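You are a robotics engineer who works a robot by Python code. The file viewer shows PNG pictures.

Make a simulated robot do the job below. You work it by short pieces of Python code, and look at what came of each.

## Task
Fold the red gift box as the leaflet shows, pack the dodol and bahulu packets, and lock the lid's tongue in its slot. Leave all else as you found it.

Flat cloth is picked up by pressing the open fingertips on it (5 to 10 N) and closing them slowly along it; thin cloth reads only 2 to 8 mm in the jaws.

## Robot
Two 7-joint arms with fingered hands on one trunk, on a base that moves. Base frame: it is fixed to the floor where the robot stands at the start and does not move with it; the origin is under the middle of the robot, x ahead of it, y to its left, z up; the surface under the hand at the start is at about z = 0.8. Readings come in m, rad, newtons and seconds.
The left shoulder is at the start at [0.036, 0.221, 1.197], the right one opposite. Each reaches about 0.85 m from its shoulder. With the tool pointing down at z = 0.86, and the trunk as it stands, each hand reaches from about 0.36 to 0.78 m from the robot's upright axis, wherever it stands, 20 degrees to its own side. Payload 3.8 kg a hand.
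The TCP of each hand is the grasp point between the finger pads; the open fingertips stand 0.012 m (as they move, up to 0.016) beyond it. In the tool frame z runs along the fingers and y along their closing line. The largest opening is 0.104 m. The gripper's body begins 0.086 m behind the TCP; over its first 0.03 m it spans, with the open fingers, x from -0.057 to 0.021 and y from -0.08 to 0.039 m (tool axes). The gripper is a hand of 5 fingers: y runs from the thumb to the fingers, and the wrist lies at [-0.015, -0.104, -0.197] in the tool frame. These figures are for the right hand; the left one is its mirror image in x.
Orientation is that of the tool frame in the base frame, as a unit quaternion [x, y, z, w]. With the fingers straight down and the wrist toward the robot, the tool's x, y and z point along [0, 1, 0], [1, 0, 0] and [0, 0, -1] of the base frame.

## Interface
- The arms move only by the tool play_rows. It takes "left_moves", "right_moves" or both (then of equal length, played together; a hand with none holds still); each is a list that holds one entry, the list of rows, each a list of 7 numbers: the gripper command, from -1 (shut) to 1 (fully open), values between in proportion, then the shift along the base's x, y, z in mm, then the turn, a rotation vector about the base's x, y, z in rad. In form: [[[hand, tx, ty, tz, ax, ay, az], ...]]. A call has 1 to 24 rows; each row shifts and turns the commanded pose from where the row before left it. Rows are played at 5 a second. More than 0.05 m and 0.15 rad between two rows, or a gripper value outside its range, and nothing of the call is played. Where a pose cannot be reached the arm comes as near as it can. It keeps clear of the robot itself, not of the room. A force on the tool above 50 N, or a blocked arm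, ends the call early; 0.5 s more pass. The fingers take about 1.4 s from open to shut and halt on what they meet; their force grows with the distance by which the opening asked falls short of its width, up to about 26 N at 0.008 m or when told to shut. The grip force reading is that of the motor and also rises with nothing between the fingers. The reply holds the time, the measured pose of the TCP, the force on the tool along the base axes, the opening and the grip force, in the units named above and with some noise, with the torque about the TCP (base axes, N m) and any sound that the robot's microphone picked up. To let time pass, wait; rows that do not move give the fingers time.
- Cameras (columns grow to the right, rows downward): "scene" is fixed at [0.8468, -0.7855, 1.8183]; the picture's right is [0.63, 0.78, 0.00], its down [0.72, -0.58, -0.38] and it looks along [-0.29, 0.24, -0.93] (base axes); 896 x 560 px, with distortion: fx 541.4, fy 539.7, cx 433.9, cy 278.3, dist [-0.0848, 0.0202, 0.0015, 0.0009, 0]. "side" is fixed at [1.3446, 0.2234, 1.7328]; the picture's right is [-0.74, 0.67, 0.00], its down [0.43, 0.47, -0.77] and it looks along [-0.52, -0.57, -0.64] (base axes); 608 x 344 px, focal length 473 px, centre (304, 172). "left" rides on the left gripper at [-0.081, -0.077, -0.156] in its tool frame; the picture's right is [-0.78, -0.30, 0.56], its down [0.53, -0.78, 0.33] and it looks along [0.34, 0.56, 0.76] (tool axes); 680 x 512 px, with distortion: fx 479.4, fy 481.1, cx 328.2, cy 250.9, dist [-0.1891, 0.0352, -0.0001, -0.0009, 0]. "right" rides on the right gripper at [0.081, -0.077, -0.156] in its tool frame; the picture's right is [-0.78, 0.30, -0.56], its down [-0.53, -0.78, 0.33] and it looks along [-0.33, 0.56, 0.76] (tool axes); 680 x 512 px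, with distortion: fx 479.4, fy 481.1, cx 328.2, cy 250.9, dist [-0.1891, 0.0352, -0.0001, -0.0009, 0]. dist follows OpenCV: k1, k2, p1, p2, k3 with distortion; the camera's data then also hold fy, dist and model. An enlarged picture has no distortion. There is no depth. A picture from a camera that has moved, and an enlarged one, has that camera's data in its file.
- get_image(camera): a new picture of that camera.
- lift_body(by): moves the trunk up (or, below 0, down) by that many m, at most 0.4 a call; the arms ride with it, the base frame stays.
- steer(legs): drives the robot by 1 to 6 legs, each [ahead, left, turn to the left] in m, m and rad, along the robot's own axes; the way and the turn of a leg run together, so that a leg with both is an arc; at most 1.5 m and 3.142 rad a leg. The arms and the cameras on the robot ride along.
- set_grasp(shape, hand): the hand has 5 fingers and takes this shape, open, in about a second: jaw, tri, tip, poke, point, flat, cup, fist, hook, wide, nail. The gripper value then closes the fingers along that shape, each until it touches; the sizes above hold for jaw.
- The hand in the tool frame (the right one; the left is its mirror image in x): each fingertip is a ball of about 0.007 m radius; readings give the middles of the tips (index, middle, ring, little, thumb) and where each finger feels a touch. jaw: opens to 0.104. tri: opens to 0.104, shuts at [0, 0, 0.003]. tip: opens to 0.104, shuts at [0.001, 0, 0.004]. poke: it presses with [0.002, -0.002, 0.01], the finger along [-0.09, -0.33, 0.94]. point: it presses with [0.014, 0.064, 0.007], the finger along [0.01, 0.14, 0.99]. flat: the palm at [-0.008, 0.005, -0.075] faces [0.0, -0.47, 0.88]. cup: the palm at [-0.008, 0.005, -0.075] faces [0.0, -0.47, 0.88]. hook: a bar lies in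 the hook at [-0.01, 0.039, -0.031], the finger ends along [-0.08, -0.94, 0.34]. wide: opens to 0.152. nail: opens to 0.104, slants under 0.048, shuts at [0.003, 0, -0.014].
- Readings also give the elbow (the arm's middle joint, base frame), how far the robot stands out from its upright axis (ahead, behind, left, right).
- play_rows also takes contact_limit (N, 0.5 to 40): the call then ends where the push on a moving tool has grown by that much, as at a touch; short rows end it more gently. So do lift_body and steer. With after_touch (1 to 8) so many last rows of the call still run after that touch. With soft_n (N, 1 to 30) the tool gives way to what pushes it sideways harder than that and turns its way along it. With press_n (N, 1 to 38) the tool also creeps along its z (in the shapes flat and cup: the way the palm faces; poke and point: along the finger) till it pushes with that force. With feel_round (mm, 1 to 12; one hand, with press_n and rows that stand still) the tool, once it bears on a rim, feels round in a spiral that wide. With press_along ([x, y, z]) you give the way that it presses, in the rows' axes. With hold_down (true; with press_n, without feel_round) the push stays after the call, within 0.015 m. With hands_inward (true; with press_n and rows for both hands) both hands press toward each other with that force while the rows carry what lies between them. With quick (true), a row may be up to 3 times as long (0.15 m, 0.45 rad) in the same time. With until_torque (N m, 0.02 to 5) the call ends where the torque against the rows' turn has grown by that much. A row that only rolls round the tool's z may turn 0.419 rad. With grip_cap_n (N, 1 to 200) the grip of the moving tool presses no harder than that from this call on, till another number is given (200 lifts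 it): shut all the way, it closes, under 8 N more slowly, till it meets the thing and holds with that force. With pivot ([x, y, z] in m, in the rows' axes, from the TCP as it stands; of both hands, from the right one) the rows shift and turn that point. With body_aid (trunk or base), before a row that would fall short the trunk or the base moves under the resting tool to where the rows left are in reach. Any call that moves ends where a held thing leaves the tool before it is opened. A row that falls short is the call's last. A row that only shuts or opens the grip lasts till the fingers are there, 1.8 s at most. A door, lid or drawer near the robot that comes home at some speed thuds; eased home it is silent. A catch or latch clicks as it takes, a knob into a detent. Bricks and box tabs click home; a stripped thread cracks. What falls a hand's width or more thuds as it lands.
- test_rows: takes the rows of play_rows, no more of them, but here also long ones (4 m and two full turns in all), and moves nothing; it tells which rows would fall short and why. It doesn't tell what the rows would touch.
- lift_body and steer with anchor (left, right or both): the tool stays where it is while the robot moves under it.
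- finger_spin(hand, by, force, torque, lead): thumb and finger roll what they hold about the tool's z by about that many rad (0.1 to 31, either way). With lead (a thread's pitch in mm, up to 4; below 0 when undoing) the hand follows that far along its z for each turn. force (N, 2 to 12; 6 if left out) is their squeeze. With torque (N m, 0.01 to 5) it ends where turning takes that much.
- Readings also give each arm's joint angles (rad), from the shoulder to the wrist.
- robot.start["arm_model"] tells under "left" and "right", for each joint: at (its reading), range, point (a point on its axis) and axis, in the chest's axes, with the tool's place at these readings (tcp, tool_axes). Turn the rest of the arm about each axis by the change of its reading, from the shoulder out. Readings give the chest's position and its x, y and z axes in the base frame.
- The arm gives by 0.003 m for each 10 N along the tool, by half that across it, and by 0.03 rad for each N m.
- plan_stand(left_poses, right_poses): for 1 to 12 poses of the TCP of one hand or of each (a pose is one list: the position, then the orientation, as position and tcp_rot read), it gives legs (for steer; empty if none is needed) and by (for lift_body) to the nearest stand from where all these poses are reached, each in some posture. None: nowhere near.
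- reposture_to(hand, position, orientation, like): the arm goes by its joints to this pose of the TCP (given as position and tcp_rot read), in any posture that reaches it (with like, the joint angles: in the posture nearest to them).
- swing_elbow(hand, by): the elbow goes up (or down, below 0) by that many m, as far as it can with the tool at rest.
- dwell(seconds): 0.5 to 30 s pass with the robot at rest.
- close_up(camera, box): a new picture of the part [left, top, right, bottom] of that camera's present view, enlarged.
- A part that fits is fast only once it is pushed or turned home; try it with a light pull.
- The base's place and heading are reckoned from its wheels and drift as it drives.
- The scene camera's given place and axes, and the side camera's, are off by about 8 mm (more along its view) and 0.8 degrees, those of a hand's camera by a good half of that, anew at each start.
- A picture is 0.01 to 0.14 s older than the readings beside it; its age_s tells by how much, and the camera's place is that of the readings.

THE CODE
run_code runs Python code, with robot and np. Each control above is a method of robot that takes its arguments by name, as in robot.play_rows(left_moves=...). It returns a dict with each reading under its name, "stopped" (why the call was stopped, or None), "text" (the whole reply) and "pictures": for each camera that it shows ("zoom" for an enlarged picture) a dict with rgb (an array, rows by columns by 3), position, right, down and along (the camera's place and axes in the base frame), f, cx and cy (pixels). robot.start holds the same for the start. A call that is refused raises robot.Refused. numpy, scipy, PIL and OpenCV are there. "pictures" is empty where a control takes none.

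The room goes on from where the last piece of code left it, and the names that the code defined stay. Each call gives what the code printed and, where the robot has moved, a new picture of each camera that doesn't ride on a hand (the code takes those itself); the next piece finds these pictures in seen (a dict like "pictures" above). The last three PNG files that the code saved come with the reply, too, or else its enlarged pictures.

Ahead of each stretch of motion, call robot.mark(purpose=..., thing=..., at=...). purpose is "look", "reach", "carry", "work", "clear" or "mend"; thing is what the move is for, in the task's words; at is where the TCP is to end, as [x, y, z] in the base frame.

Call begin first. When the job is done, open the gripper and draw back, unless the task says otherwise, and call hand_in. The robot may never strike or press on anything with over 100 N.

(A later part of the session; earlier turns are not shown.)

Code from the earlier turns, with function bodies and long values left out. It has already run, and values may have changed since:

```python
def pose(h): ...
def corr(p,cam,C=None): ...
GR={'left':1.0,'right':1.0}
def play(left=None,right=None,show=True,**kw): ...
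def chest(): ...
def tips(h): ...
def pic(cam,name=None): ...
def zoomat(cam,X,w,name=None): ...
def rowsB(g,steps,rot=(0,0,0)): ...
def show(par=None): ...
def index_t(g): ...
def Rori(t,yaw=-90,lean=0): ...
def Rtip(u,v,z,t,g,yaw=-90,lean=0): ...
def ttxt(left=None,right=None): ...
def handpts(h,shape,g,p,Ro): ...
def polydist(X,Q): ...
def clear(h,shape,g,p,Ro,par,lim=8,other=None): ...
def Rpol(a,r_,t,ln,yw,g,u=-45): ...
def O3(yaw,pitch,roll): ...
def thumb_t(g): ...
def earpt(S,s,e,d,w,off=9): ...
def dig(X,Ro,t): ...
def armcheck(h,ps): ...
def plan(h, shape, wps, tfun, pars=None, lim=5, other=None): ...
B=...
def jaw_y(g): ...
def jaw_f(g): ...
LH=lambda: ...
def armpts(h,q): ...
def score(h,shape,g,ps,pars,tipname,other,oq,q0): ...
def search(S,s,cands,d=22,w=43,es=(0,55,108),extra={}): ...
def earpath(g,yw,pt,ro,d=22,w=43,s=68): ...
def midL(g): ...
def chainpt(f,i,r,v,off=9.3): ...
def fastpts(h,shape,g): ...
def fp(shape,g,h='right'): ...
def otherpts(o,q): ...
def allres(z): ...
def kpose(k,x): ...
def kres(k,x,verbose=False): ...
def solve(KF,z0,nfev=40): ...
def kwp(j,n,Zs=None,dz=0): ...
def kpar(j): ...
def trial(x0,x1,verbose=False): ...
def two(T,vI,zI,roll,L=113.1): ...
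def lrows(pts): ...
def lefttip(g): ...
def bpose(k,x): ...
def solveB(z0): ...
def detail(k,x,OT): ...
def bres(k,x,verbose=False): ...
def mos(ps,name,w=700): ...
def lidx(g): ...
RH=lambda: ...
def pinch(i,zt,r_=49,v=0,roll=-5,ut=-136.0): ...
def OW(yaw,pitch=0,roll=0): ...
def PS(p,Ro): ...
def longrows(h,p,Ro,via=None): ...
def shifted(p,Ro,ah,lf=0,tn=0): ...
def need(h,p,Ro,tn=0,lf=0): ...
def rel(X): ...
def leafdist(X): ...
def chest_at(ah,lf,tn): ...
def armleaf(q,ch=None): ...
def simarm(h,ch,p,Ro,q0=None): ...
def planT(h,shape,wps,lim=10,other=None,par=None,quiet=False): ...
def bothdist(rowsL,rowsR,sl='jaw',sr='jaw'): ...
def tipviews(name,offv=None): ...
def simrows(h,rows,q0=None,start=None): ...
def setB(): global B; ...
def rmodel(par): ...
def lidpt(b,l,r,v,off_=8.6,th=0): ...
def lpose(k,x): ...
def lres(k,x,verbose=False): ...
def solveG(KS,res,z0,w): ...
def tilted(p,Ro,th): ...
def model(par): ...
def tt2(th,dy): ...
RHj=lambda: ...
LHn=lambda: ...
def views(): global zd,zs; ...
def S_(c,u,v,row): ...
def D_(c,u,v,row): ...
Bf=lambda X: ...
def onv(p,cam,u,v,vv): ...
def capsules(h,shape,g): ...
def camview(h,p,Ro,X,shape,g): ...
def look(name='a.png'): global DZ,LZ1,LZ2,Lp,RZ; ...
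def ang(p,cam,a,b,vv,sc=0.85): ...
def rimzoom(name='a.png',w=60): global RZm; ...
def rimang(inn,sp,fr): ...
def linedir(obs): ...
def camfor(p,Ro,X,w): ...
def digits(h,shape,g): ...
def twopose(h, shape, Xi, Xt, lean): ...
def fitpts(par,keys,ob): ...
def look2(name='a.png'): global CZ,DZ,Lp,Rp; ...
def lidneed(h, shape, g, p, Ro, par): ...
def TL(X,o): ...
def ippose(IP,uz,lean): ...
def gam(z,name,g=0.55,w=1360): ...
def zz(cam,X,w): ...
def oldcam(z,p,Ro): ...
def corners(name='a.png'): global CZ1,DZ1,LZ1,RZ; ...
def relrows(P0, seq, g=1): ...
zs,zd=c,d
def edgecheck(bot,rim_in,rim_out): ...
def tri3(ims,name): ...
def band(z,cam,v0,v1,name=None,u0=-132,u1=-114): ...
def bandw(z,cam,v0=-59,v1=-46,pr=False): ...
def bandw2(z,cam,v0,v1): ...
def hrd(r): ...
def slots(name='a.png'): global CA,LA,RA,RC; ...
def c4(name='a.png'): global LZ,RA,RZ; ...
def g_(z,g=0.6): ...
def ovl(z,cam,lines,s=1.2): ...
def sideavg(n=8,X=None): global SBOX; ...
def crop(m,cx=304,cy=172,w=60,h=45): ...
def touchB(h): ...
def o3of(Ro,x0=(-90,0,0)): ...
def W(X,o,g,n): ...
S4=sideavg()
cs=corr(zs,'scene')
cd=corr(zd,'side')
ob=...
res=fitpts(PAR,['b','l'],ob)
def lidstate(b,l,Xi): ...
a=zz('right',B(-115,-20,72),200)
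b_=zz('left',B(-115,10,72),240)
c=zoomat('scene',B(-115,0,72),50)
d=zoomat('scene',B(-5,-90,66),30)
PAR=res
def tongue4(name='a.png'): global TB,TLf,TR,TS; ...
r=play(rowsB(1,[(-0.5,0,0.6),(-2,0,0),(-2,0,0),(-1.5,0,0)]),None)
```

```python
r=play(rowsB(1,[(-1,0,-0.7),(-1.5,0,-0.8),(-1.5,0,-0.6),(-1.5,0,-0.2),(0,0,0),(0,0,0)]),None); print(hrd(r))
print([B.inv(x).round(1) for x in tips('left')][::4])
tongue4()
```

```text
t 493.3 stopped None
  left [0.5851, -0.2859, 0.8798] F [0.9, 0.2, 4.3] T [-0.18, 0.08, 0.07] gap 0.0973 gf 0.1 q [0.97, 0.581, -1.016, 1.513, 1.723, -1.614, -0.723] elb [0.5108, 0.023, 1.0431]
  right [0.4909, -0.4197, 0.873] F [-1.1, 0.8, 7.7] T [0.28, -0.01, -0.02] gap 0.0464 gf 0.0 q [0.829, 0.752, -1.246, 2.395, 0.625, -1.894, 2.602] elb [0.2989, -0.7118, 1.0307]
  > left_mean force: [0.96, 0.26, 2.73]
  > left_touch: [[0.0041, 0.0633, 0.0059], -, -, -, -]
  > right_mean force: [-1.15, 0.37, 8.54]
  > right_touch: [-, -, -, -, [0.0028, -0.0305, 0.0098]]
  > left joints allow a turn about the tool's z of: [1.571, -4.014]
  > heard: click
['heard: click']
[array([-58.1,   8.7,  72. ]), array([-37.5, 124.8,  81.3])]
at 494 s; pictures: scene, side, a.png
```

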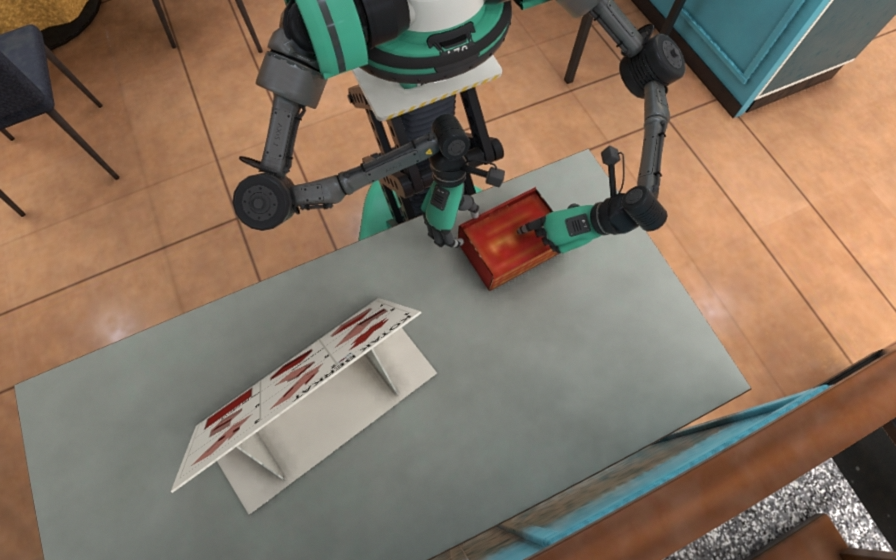

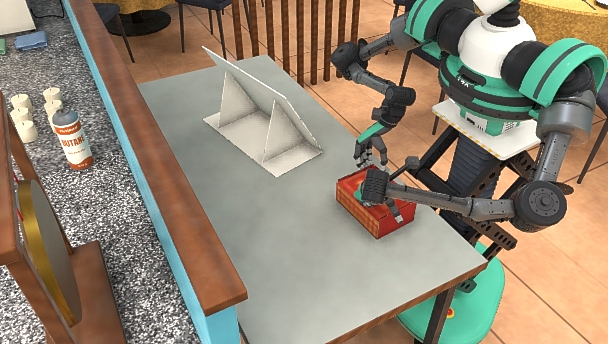

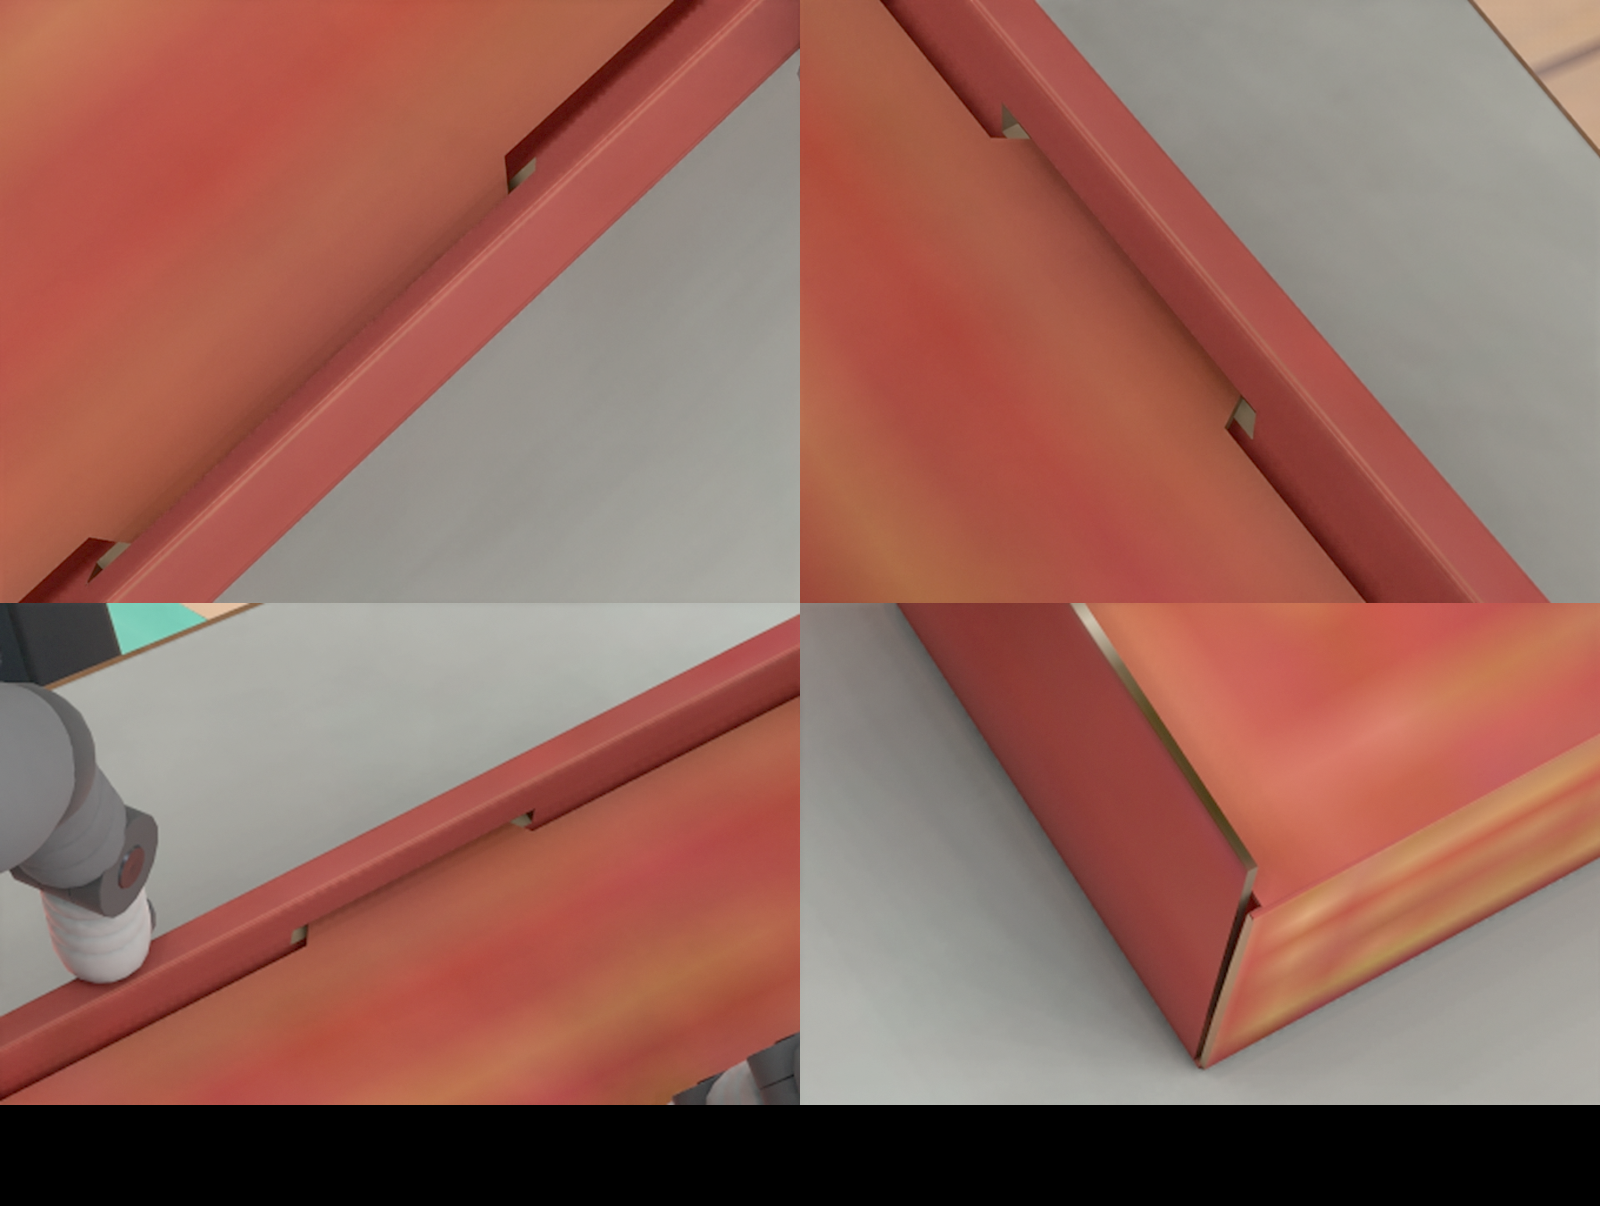

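```python
r=play(rowsB(1,[(-1.5,0,-0.4),(-1.5,0,-0.2),(-1.5,0,0)]),None); print(hrd(r))
print([B.inv(x).round(1) for x in tips('left')][::4])
tongue4()
```

```text
t 496.8 stopped None
  left [0.5835, -0.2862, 0.8826] F [2.8, -1.0, 8.9] T [-0.5, 0.14, 0.16] gap 0.0979 gf 0.1 q [0.96, 0.593, -1.007, 1.536, 1.728, -1.604, -0.717] elb [0.5084, 0.0254, 1.044]
  right [0.4909, -0.4194, 0.8728] F [-0.8, 0.8, 8.2] T [0.24, 0.01, 0.05] gap 0.0469 gf 0.2 q [0.829, 0.75, -1.248, 2.395, 0.625, -1.894, 2.602] elb [0.2989, -0.7118, 1.0307]
  > left_touch: [[0.0048, 0.0573, 0.0083], -, -, -, -]
  > right_touch: [-, -, -, -, [0.0024, -0.0321, 0.0101]]
  > left joints allow a turn about the tool's z of: [1.92, -3.84]
[]
[array([-57.6,  14.9,  73.9]), array([-39.4, 124.3,  83.4])]
at 498 s; pictures: scene, side, a.png
```

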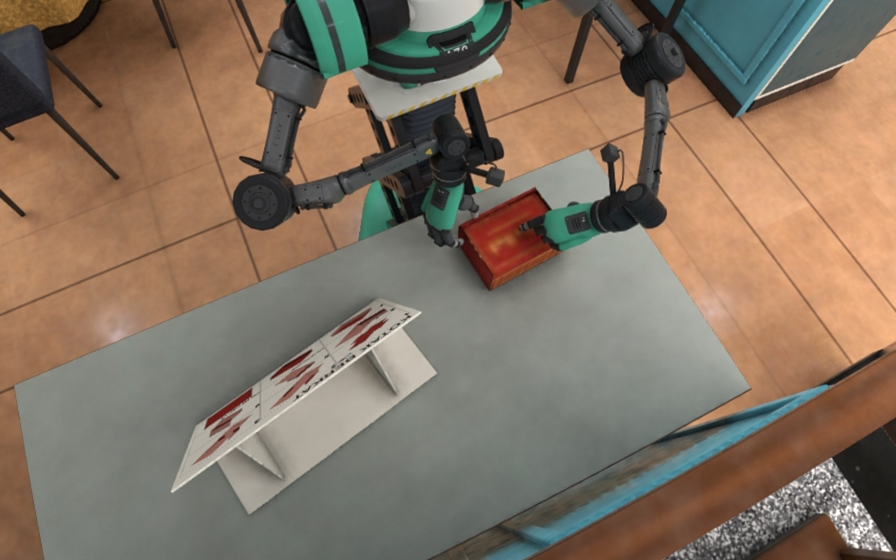

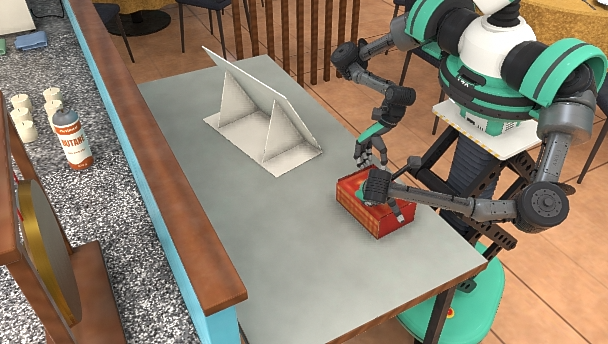

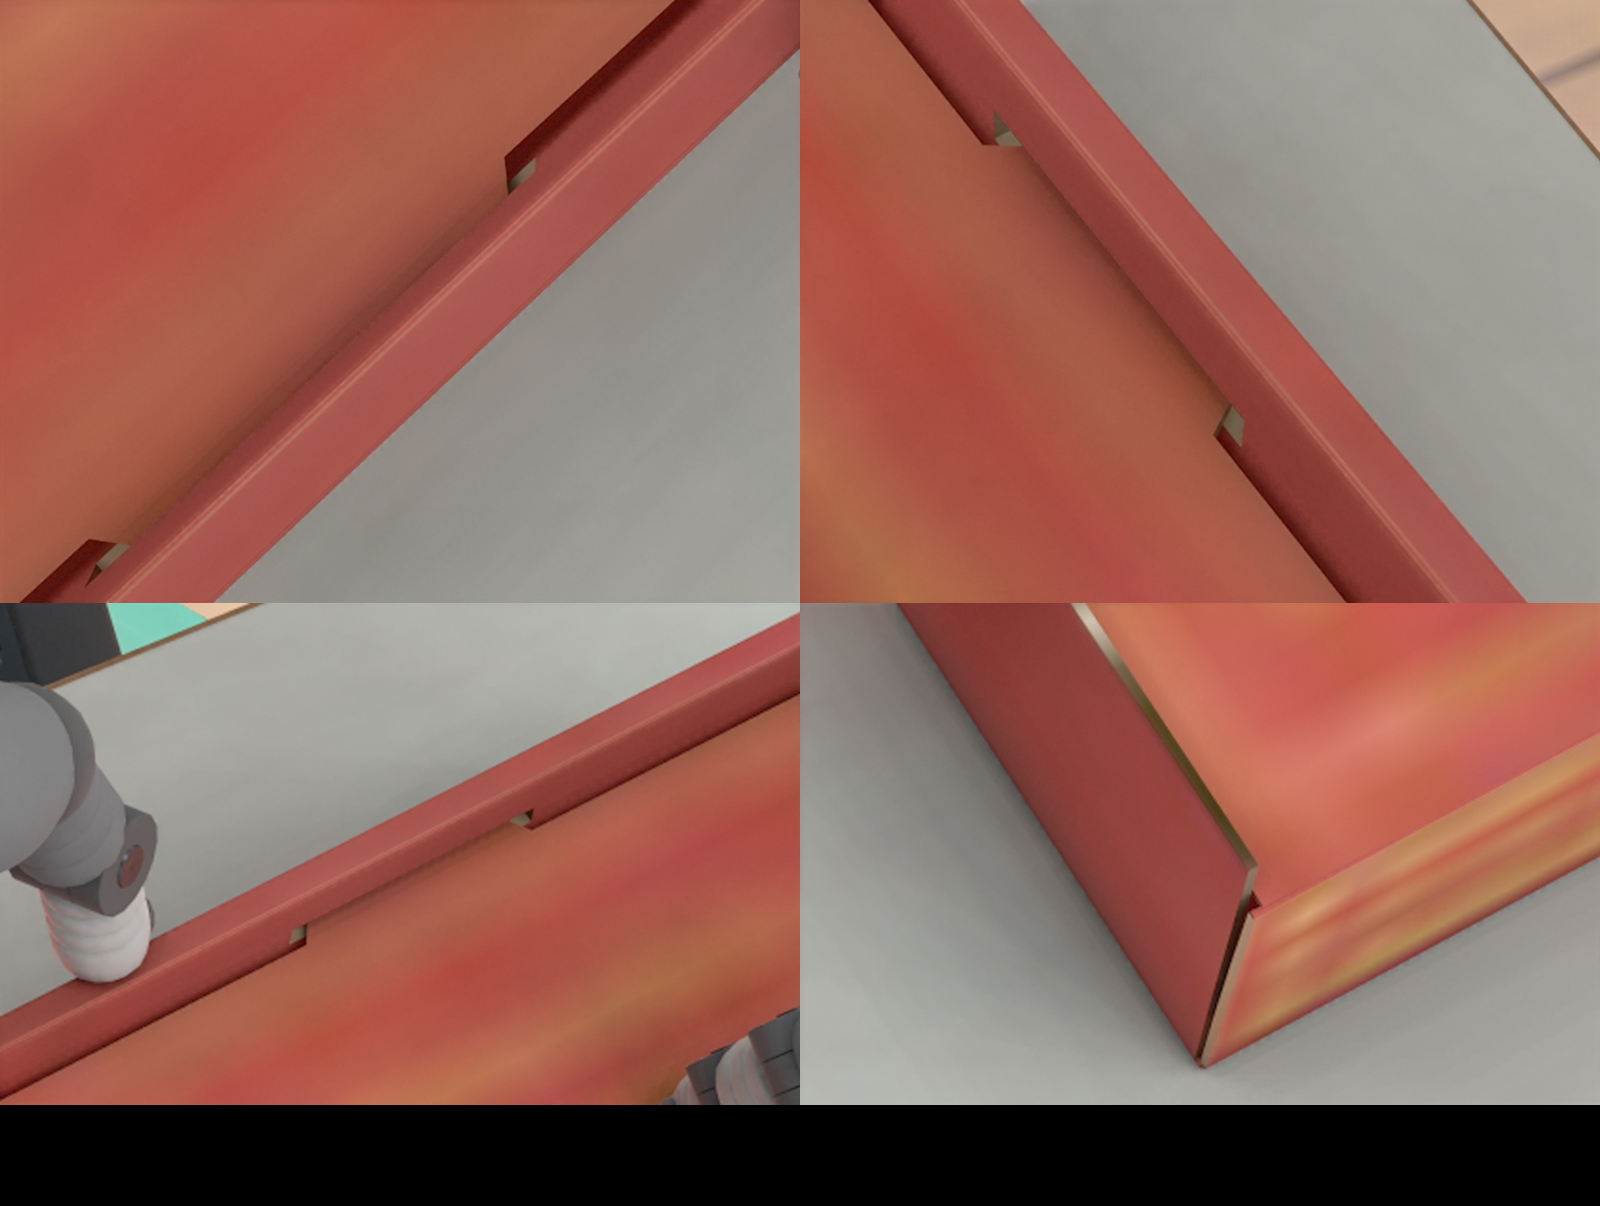

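```python
robot.mark(purpose='clear',thing='lid of the gift box',at=[0.583,-0.280,0.915])
r=play(rowsB(1,[(0,0,3),(0,0,4),(0,1,8),(0,4,18)]),None); print(hrd(r))
print([B.inv(x).round(1) for x in tips('left')][::4])
tongue4()
```

```text
t 499.2 stopped None
  left [0.584, -0.2789, 0.9111] F [-0.5, -0.3, -1.2] T [-0.03, -0.02, -0.04] gap 0.099 gf 0.1 q [0.993, 0.613, -0.983, 1.585, 1.754, -1.653, -0.66] elb [0.5151, 0.0295, 1.0531]
  right [0.4909, -0.4198, 0.8728] F [-0.9, -0.2, 8.5] T [0.26, 0.01, 0.04] gap 0.0464 gf 0.1 q [0.829, 0.75, -1.248, 2.395, 0.625, -1.894, 2.602] elb [0.2989, -0.7118, 1.0307]
  > right_touch: [-, -, -, -, [0.0021, -0.0325, 0.0106]]
  > left joints allow a turn about the tool's z of: [1.745, -3.84]
[]
[array([-60.7,  16.4, 102.9]), array([-39.7, 131.5, 112.8])]
at 499 s; pictures: scene, side, a.png
```

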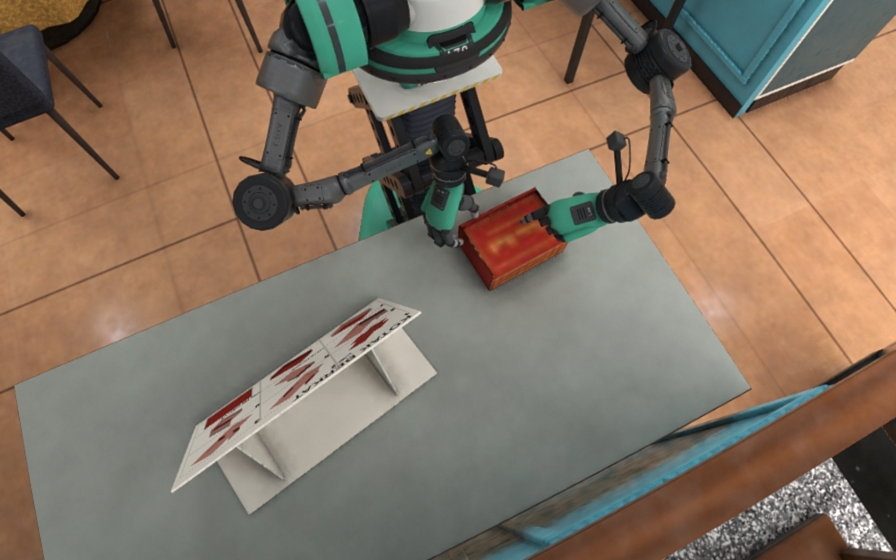

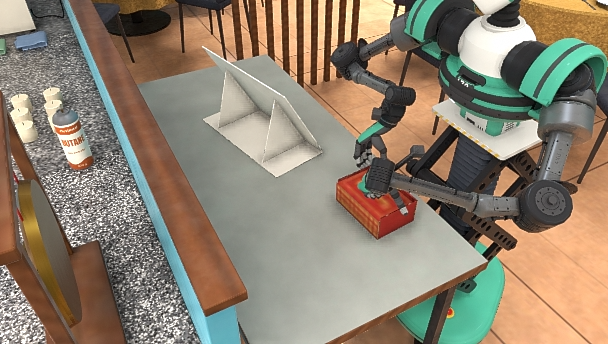

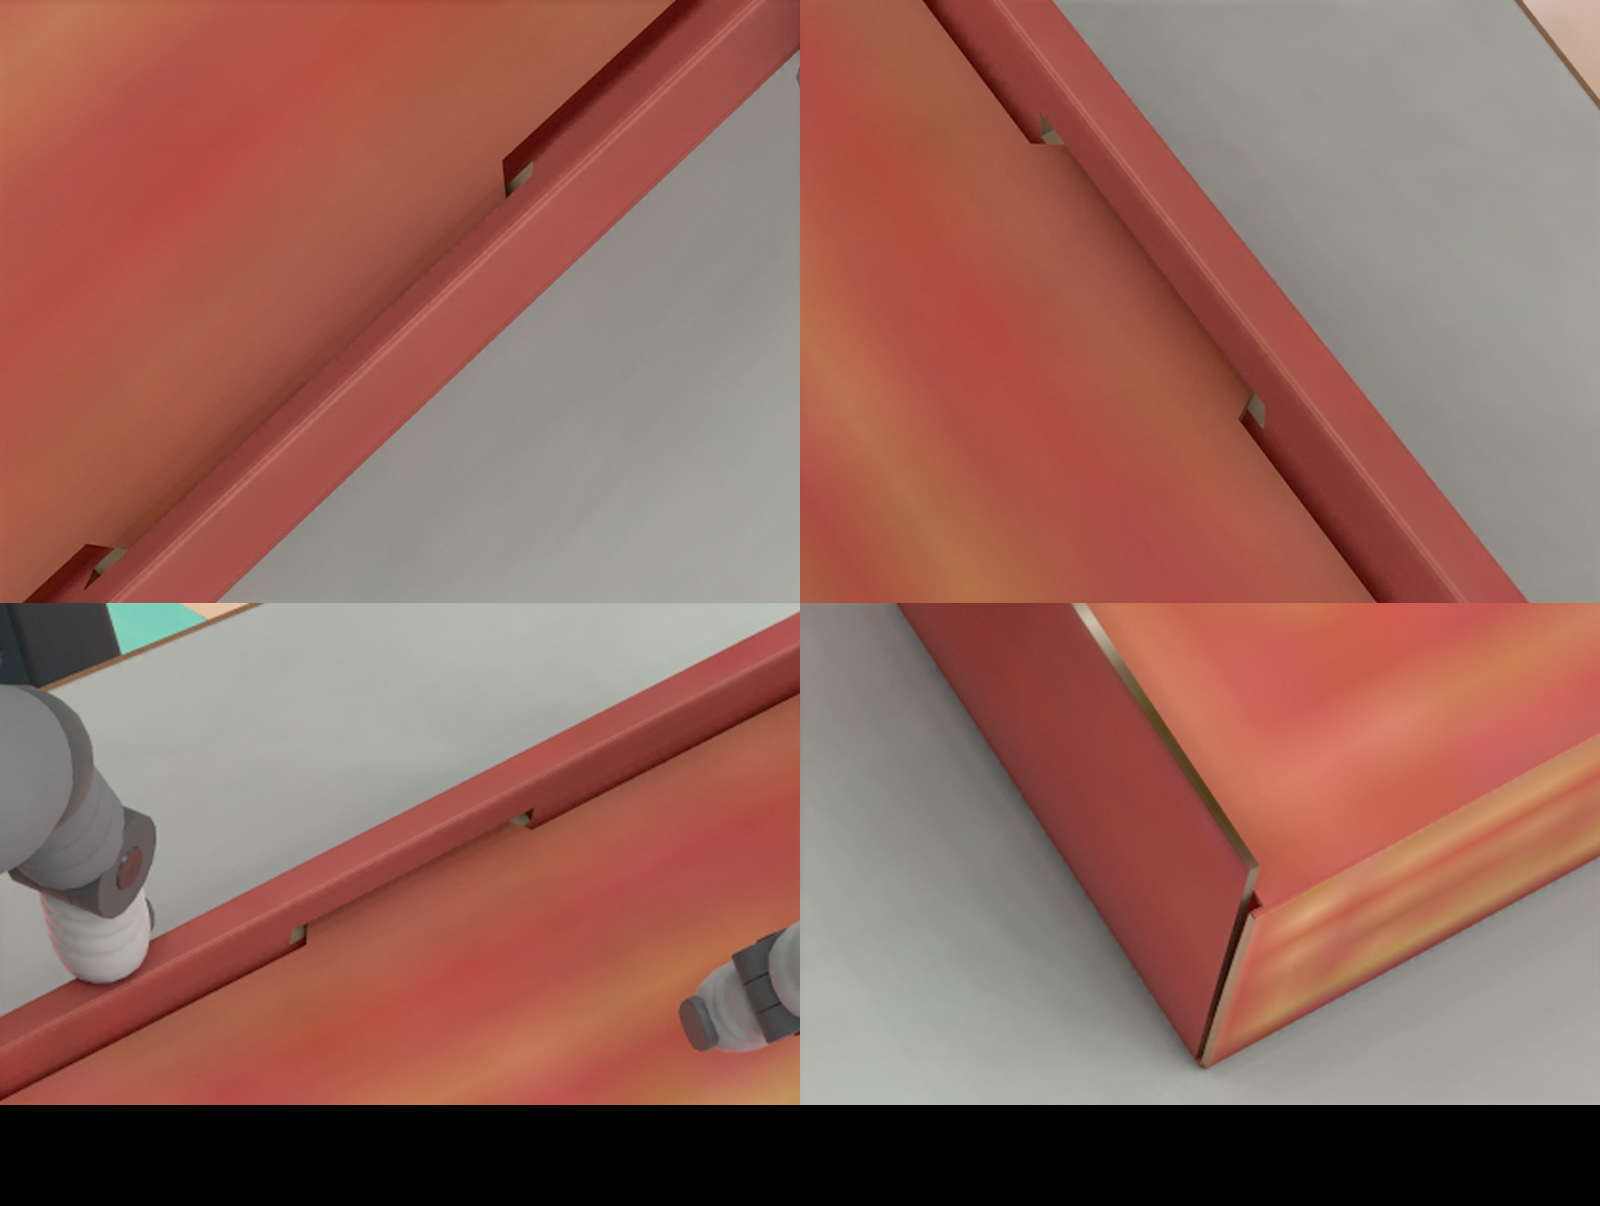

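```python
PAR.update(b=90,l=90)
pR,RR=pose('right')[:2]; pL,RL=pose('left')[:2]
g0=GR['right']
Rw=O3(-65,-10,10)
wR=[(pR+[0,0,0.008],RR,g0,2),(pR+[0.001,-0.002,0.035],RR,g0,2),(pR+[0.004,-0.02,0.085],O3(-65,-16,13),0.3,3),(pR+[0.004,-0.035,0.125],Rw,1,4)]
rowsR=planT('right','wide',wR,lim=15)
wL=[(pL+[-0.004,0.02,0.04],RL,1,4),(pL+[-0.02,0.09,0.10],O3(-95,-3,-20),1,7)]
rowsL=planT('left','nail',wL,lim=15)
print(len(rowsL),len(rowsR),bothdist(rowsL,rowsR,'nail','wide'))
print(clear('right','wide',1,wR[-1][0],Rw,PAR,70))
```

```text
row 1 idx0-sideR:6 idx1-sideR:13 mid0-sideR:11 mid0-earR:13 thb0-earR:3 mid0-front:12 thb0-front:-2 mid0-inner:14 thb0-inner:0 idx0-lid:9 thb0-lid:10
 row 2 idx0-sideR:6 idx1-sideR:14 mid0-sideR:11 mid0-earR:13 thb0-earR:8 mid0-front:12 thb0-front:4 mid0-inner:14 thb0-inner:5 idx0-lid:8 mid0-lid:13
 row 3 idx0-sideR:7 mid0-sideR:12 mid0-earR:14 mid0-front:13 thb0-front:15 mid0-inner:14 idx0-lid:11 mid0-lid:14
right (11, np.float64(19.4), np.float64(0.038)) every row is in reach
left (11, np.float64(15.3), np.float64(0.023)) every row is in reach
11 11 [88, 91, 94, 96, 96, 100, 106, 113, 122, 131, 139]
at 499 s; pictures: scene, side
```

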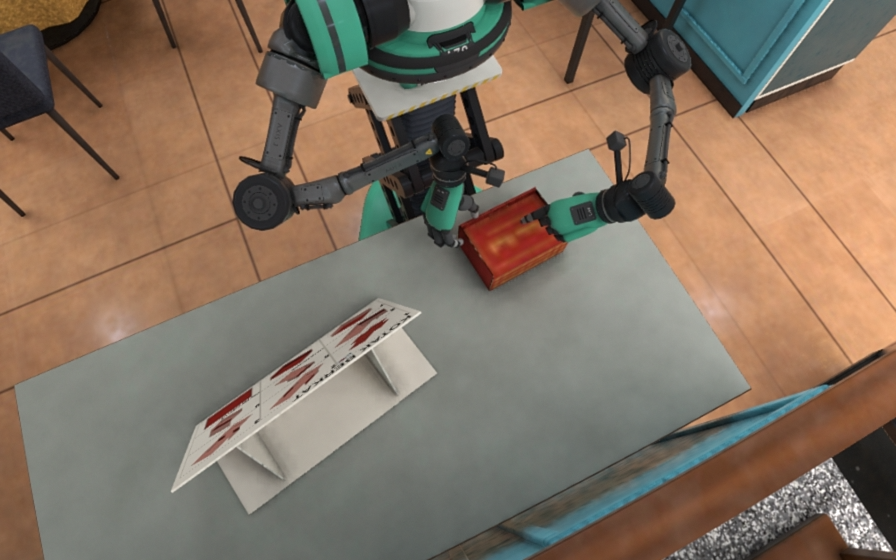

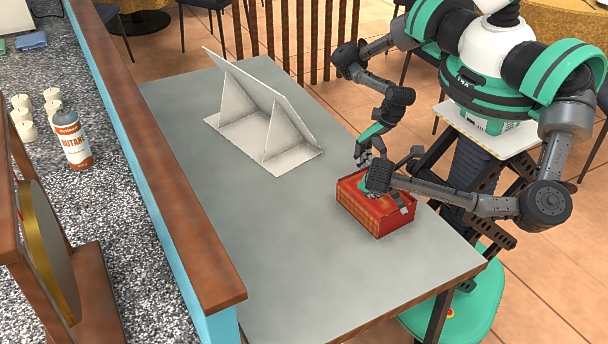

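```python
robot.mark(purpose='clear',thing='gift box',at=[float(x) for x in wR[-1][0]])
r=play(rowsL,rowsR); print(hrd(r))
S5=sideavg()
views(); show()
A=zoomat('scene',B(-119,0,68),34); Bb=zoomat('side',B(-119,0,68),34)
mos([crop(S4),crop(S5),g_(A),g_(Bb)],'c.png',800)
```

```text
t 501.9 stopped None
  left [0.5619, -0.1887, 1.011] F [0.5, -0.7, 0.4] T [-0.03, 0.05, -0.02] gap 0.099 gf 0.1 q [0.972, 1.019, -0.761, 1.972, 1.969, -1.639, -0.579] elb [0.4688, 0.1321, 1.1051]
  right [0.4946, -0.4552, 0.9952] F [0.0, -0.3, -0.2] T [0.0, -0.02, 0.02] gap 0.1409 gf 0.0 q [1.621, 0.735, -1.518, 2.442, 1.248, -2.011, 2.787] elb [0.3722, -0.7218, 1.1902]
  > left joints allow a turn about the tool's z of: [2.269, -3.84]
  > right joints allow a turn about the tool's z of: [0.175, -0.175]
[]
at 502 s; pictures: scene, side, a.png, b.png, c.png
```

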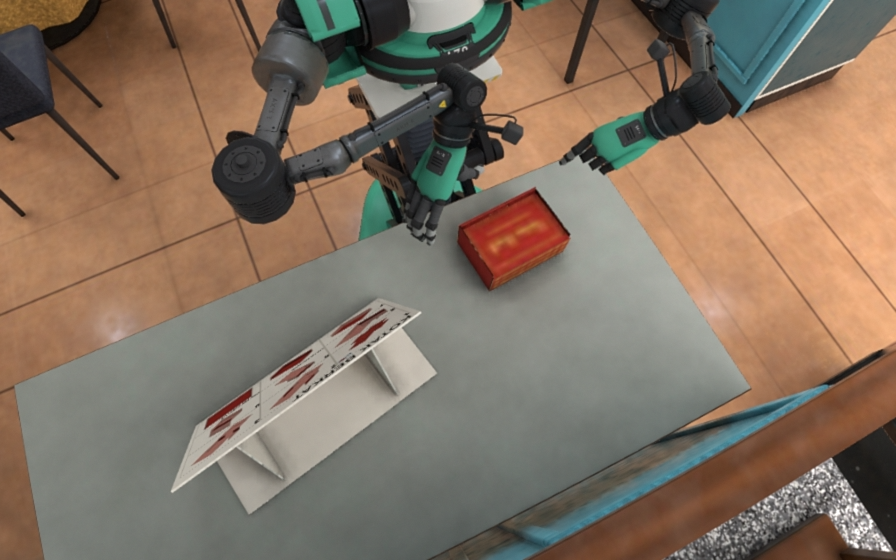

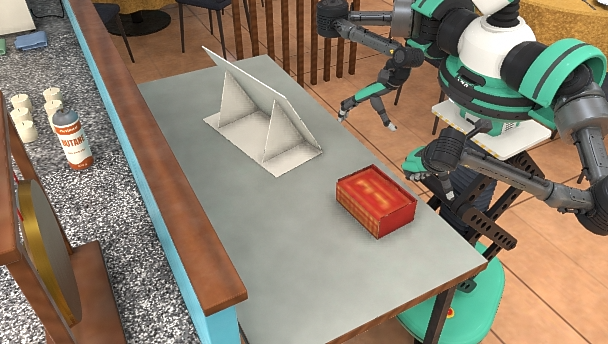

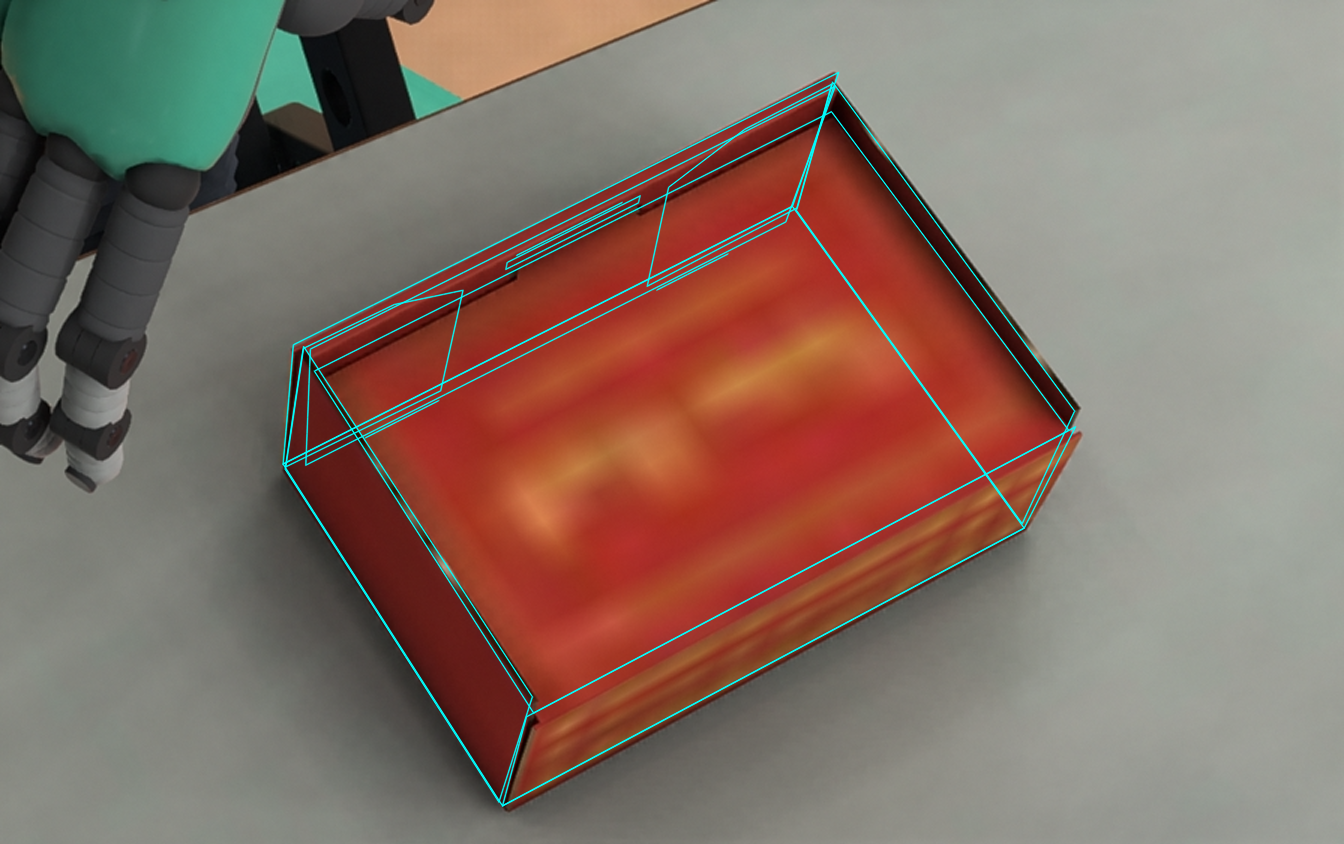

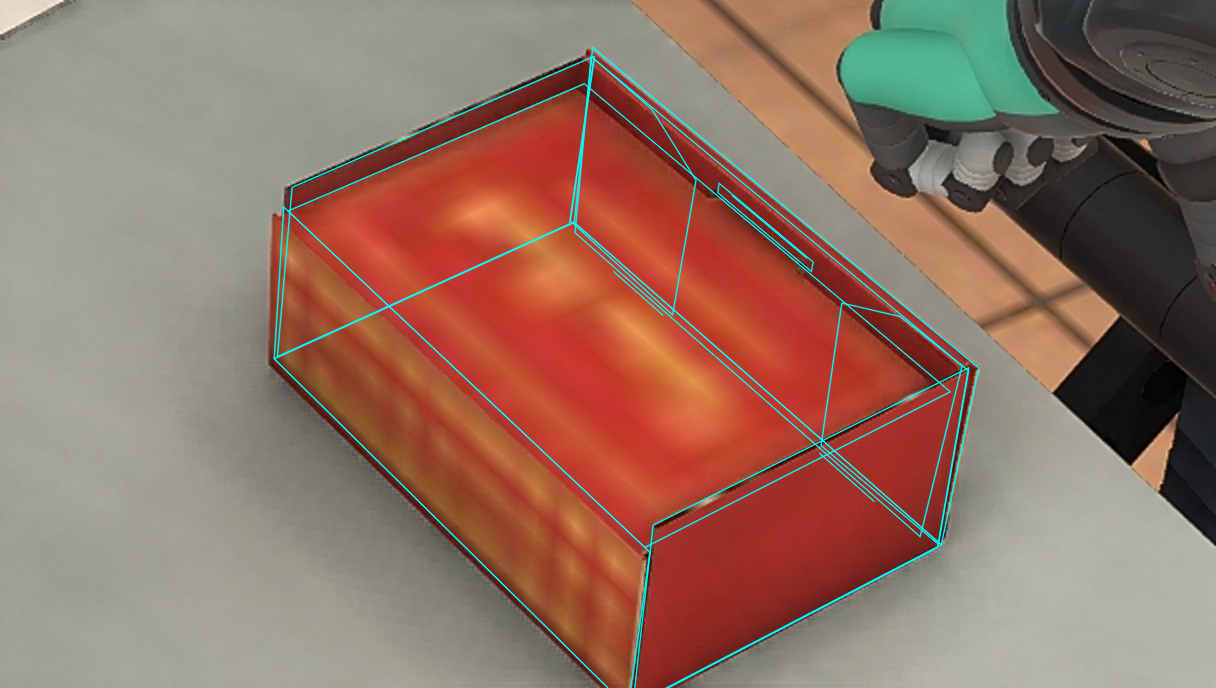

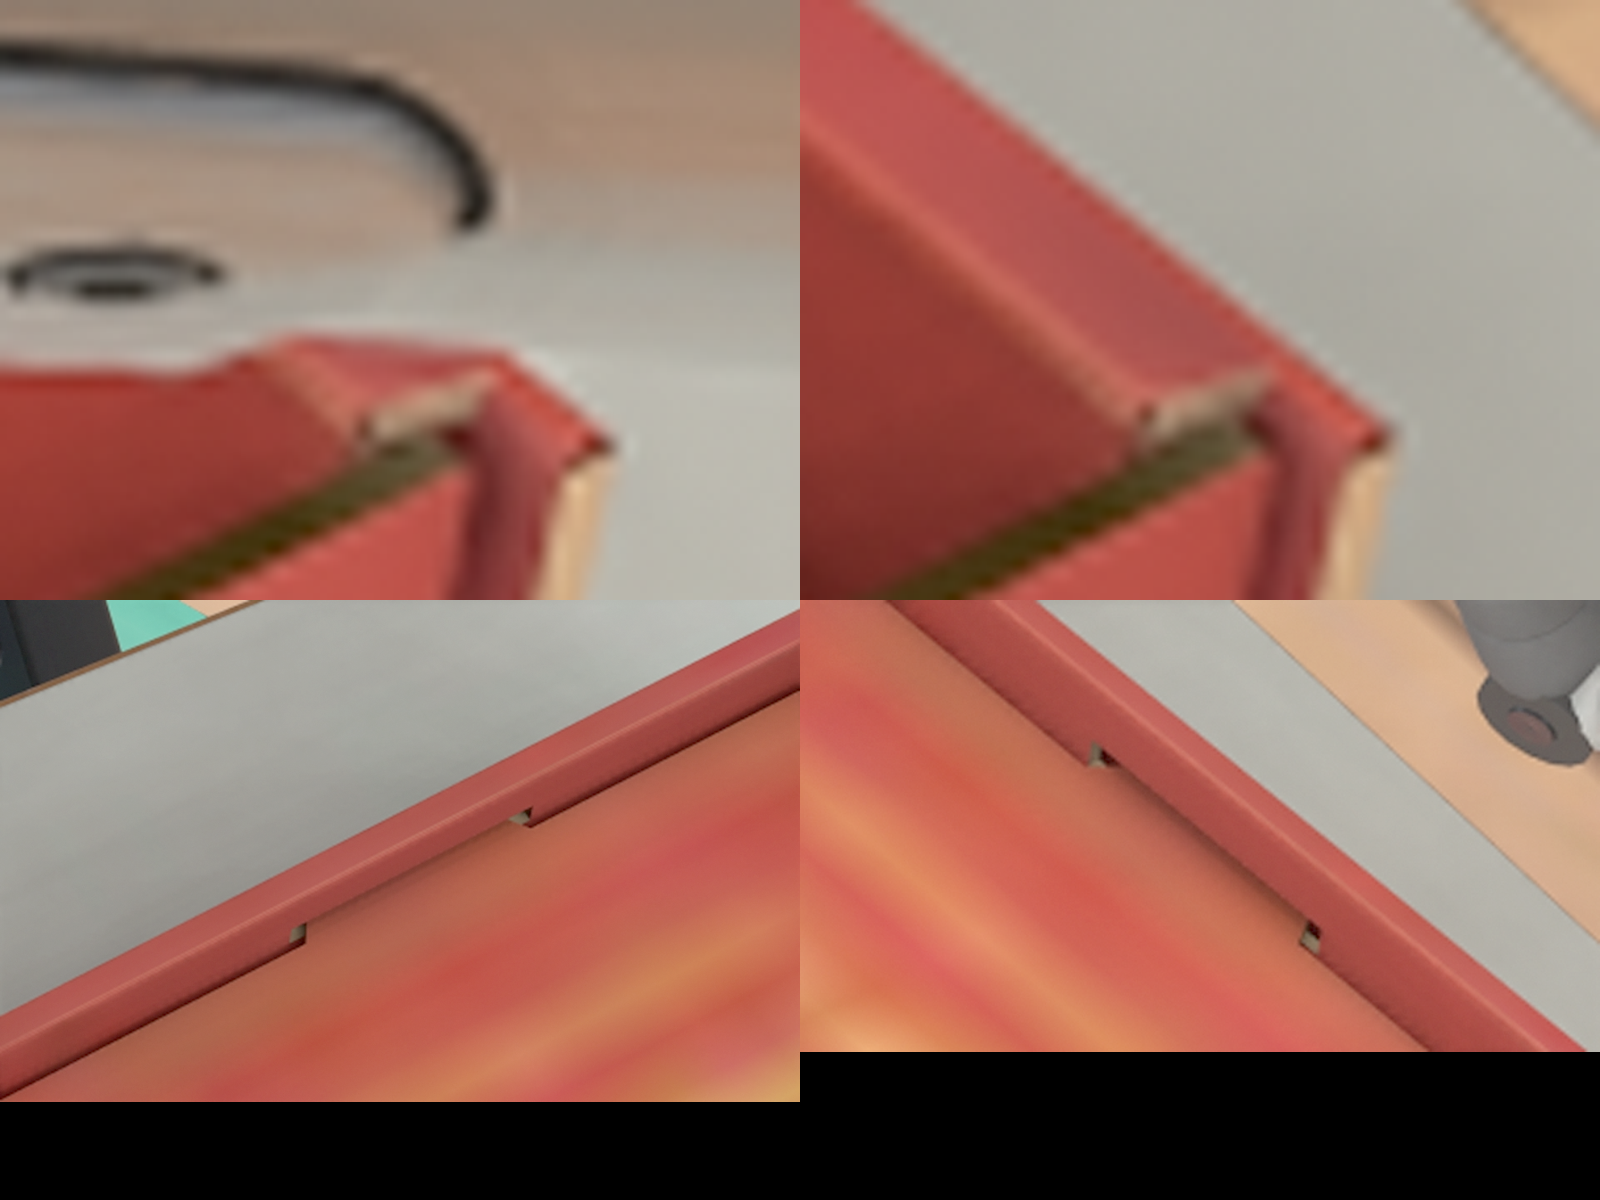

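```python
r=robot.dwell(seconds=4); print(hrd(r))
A=zoomat('scene',B(-119,0,68),34); Bb=zoomat('side',B(-60,0,45),110)
s0=robot.start['pictures']['scene']; s1=pic('scene')
mos([s0,s1,g_(A),Bb],'a.png',800)
d0=robot.start['pictures']['side']; d1=pic('side')
mos([d0,d1],'b.png',800)
```

```text
[]
at 506 s; pictures: scene, side, a.png, b.png
```

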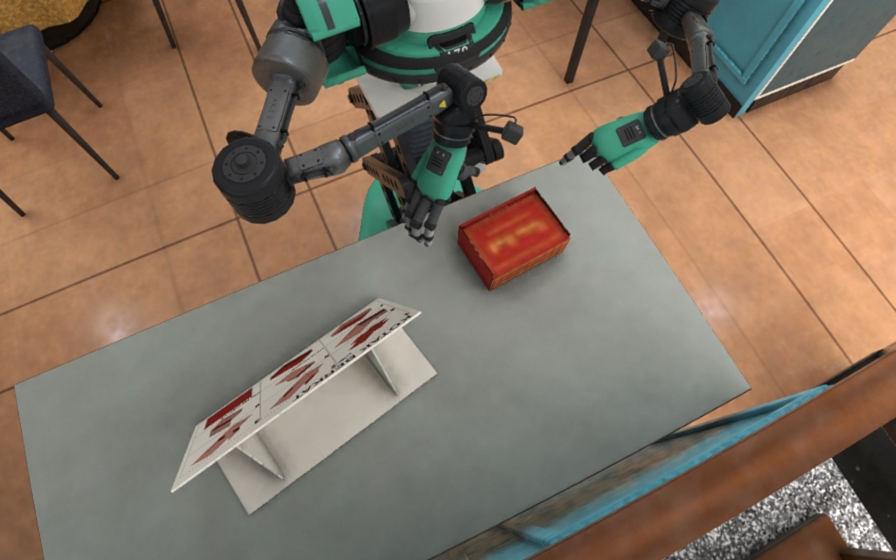

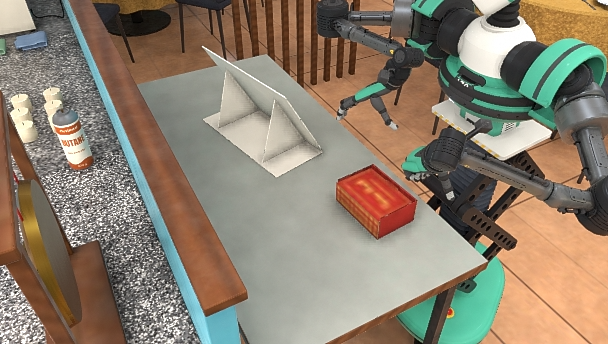

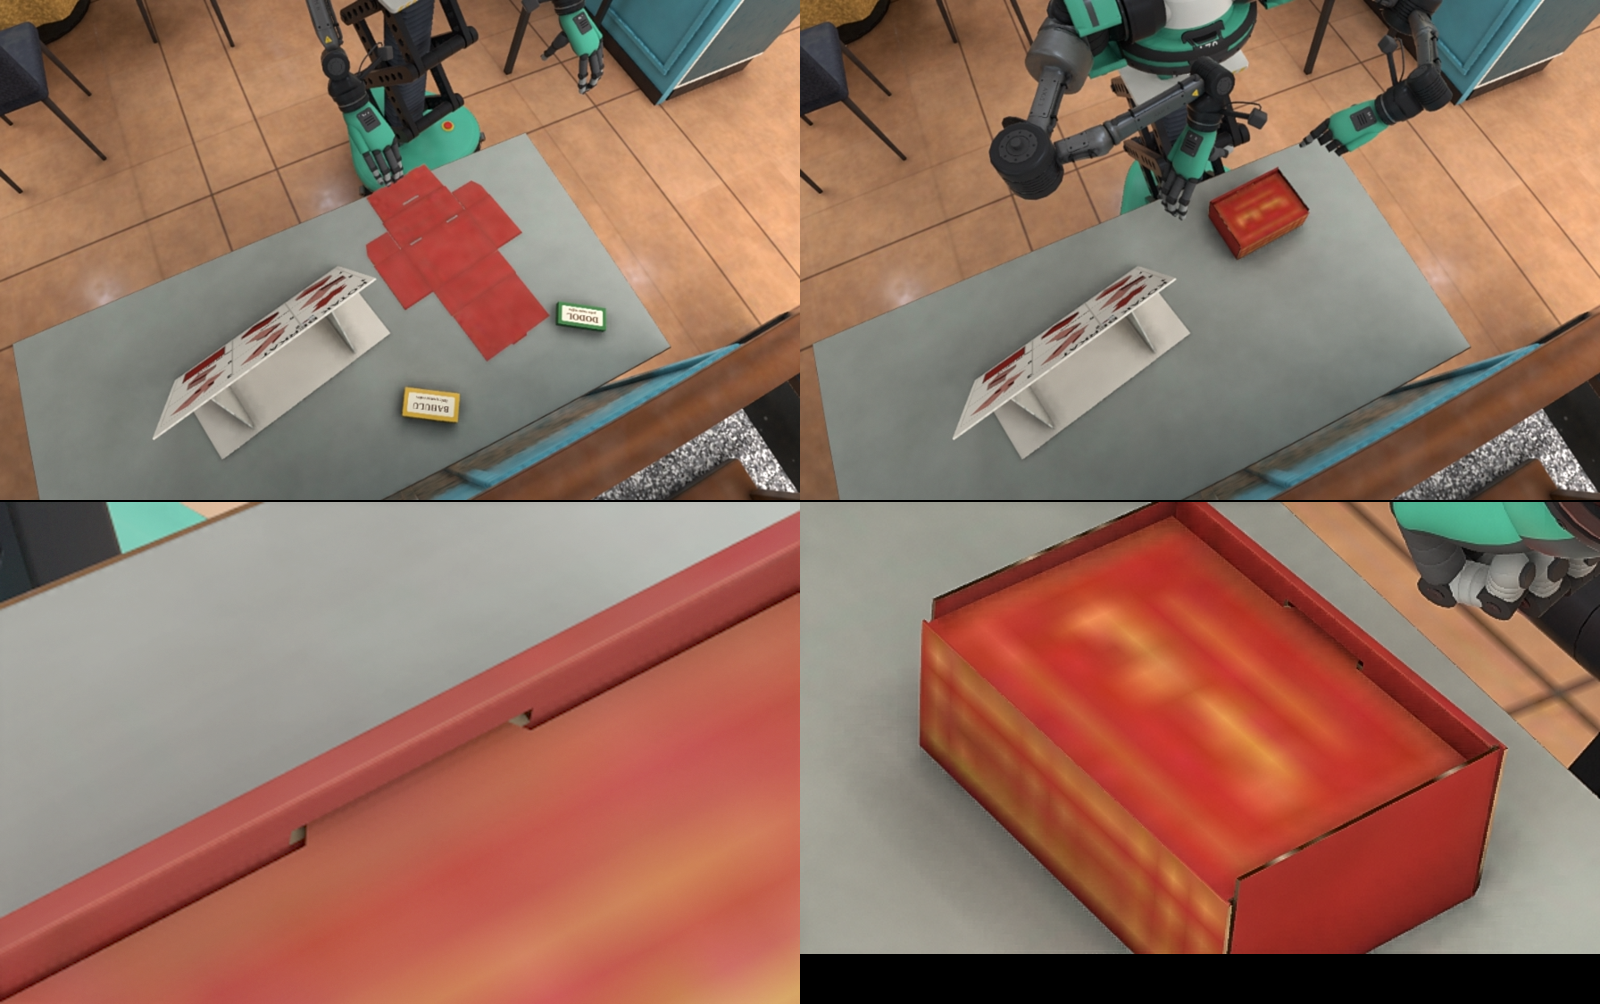

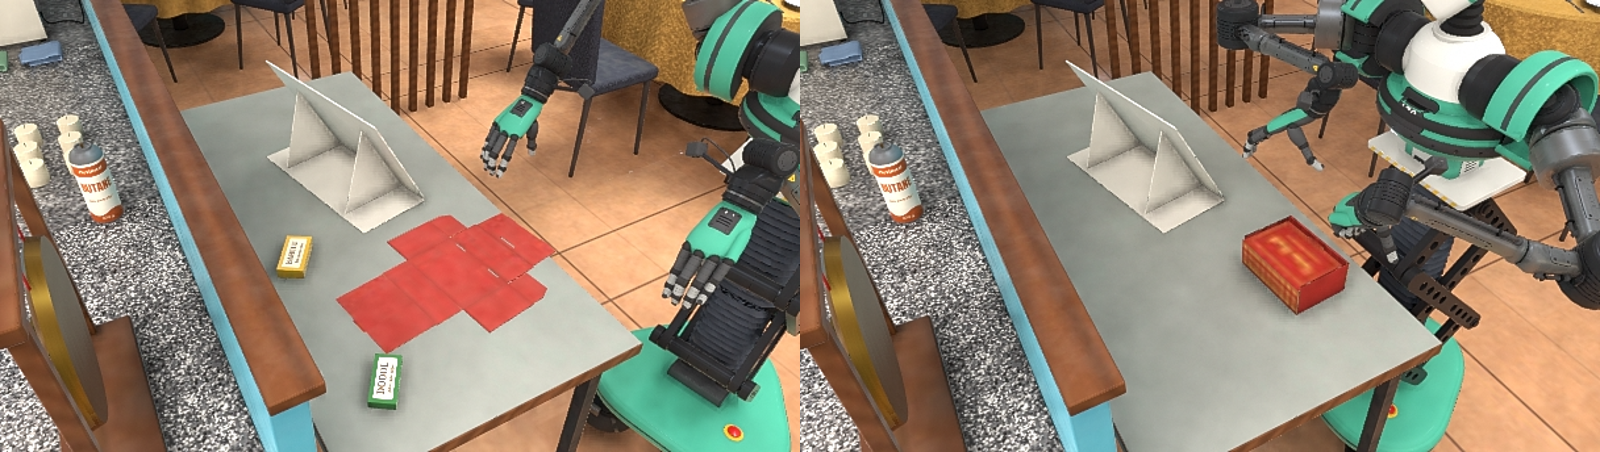

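Request:
hand_in()

```text
Handed in.
```

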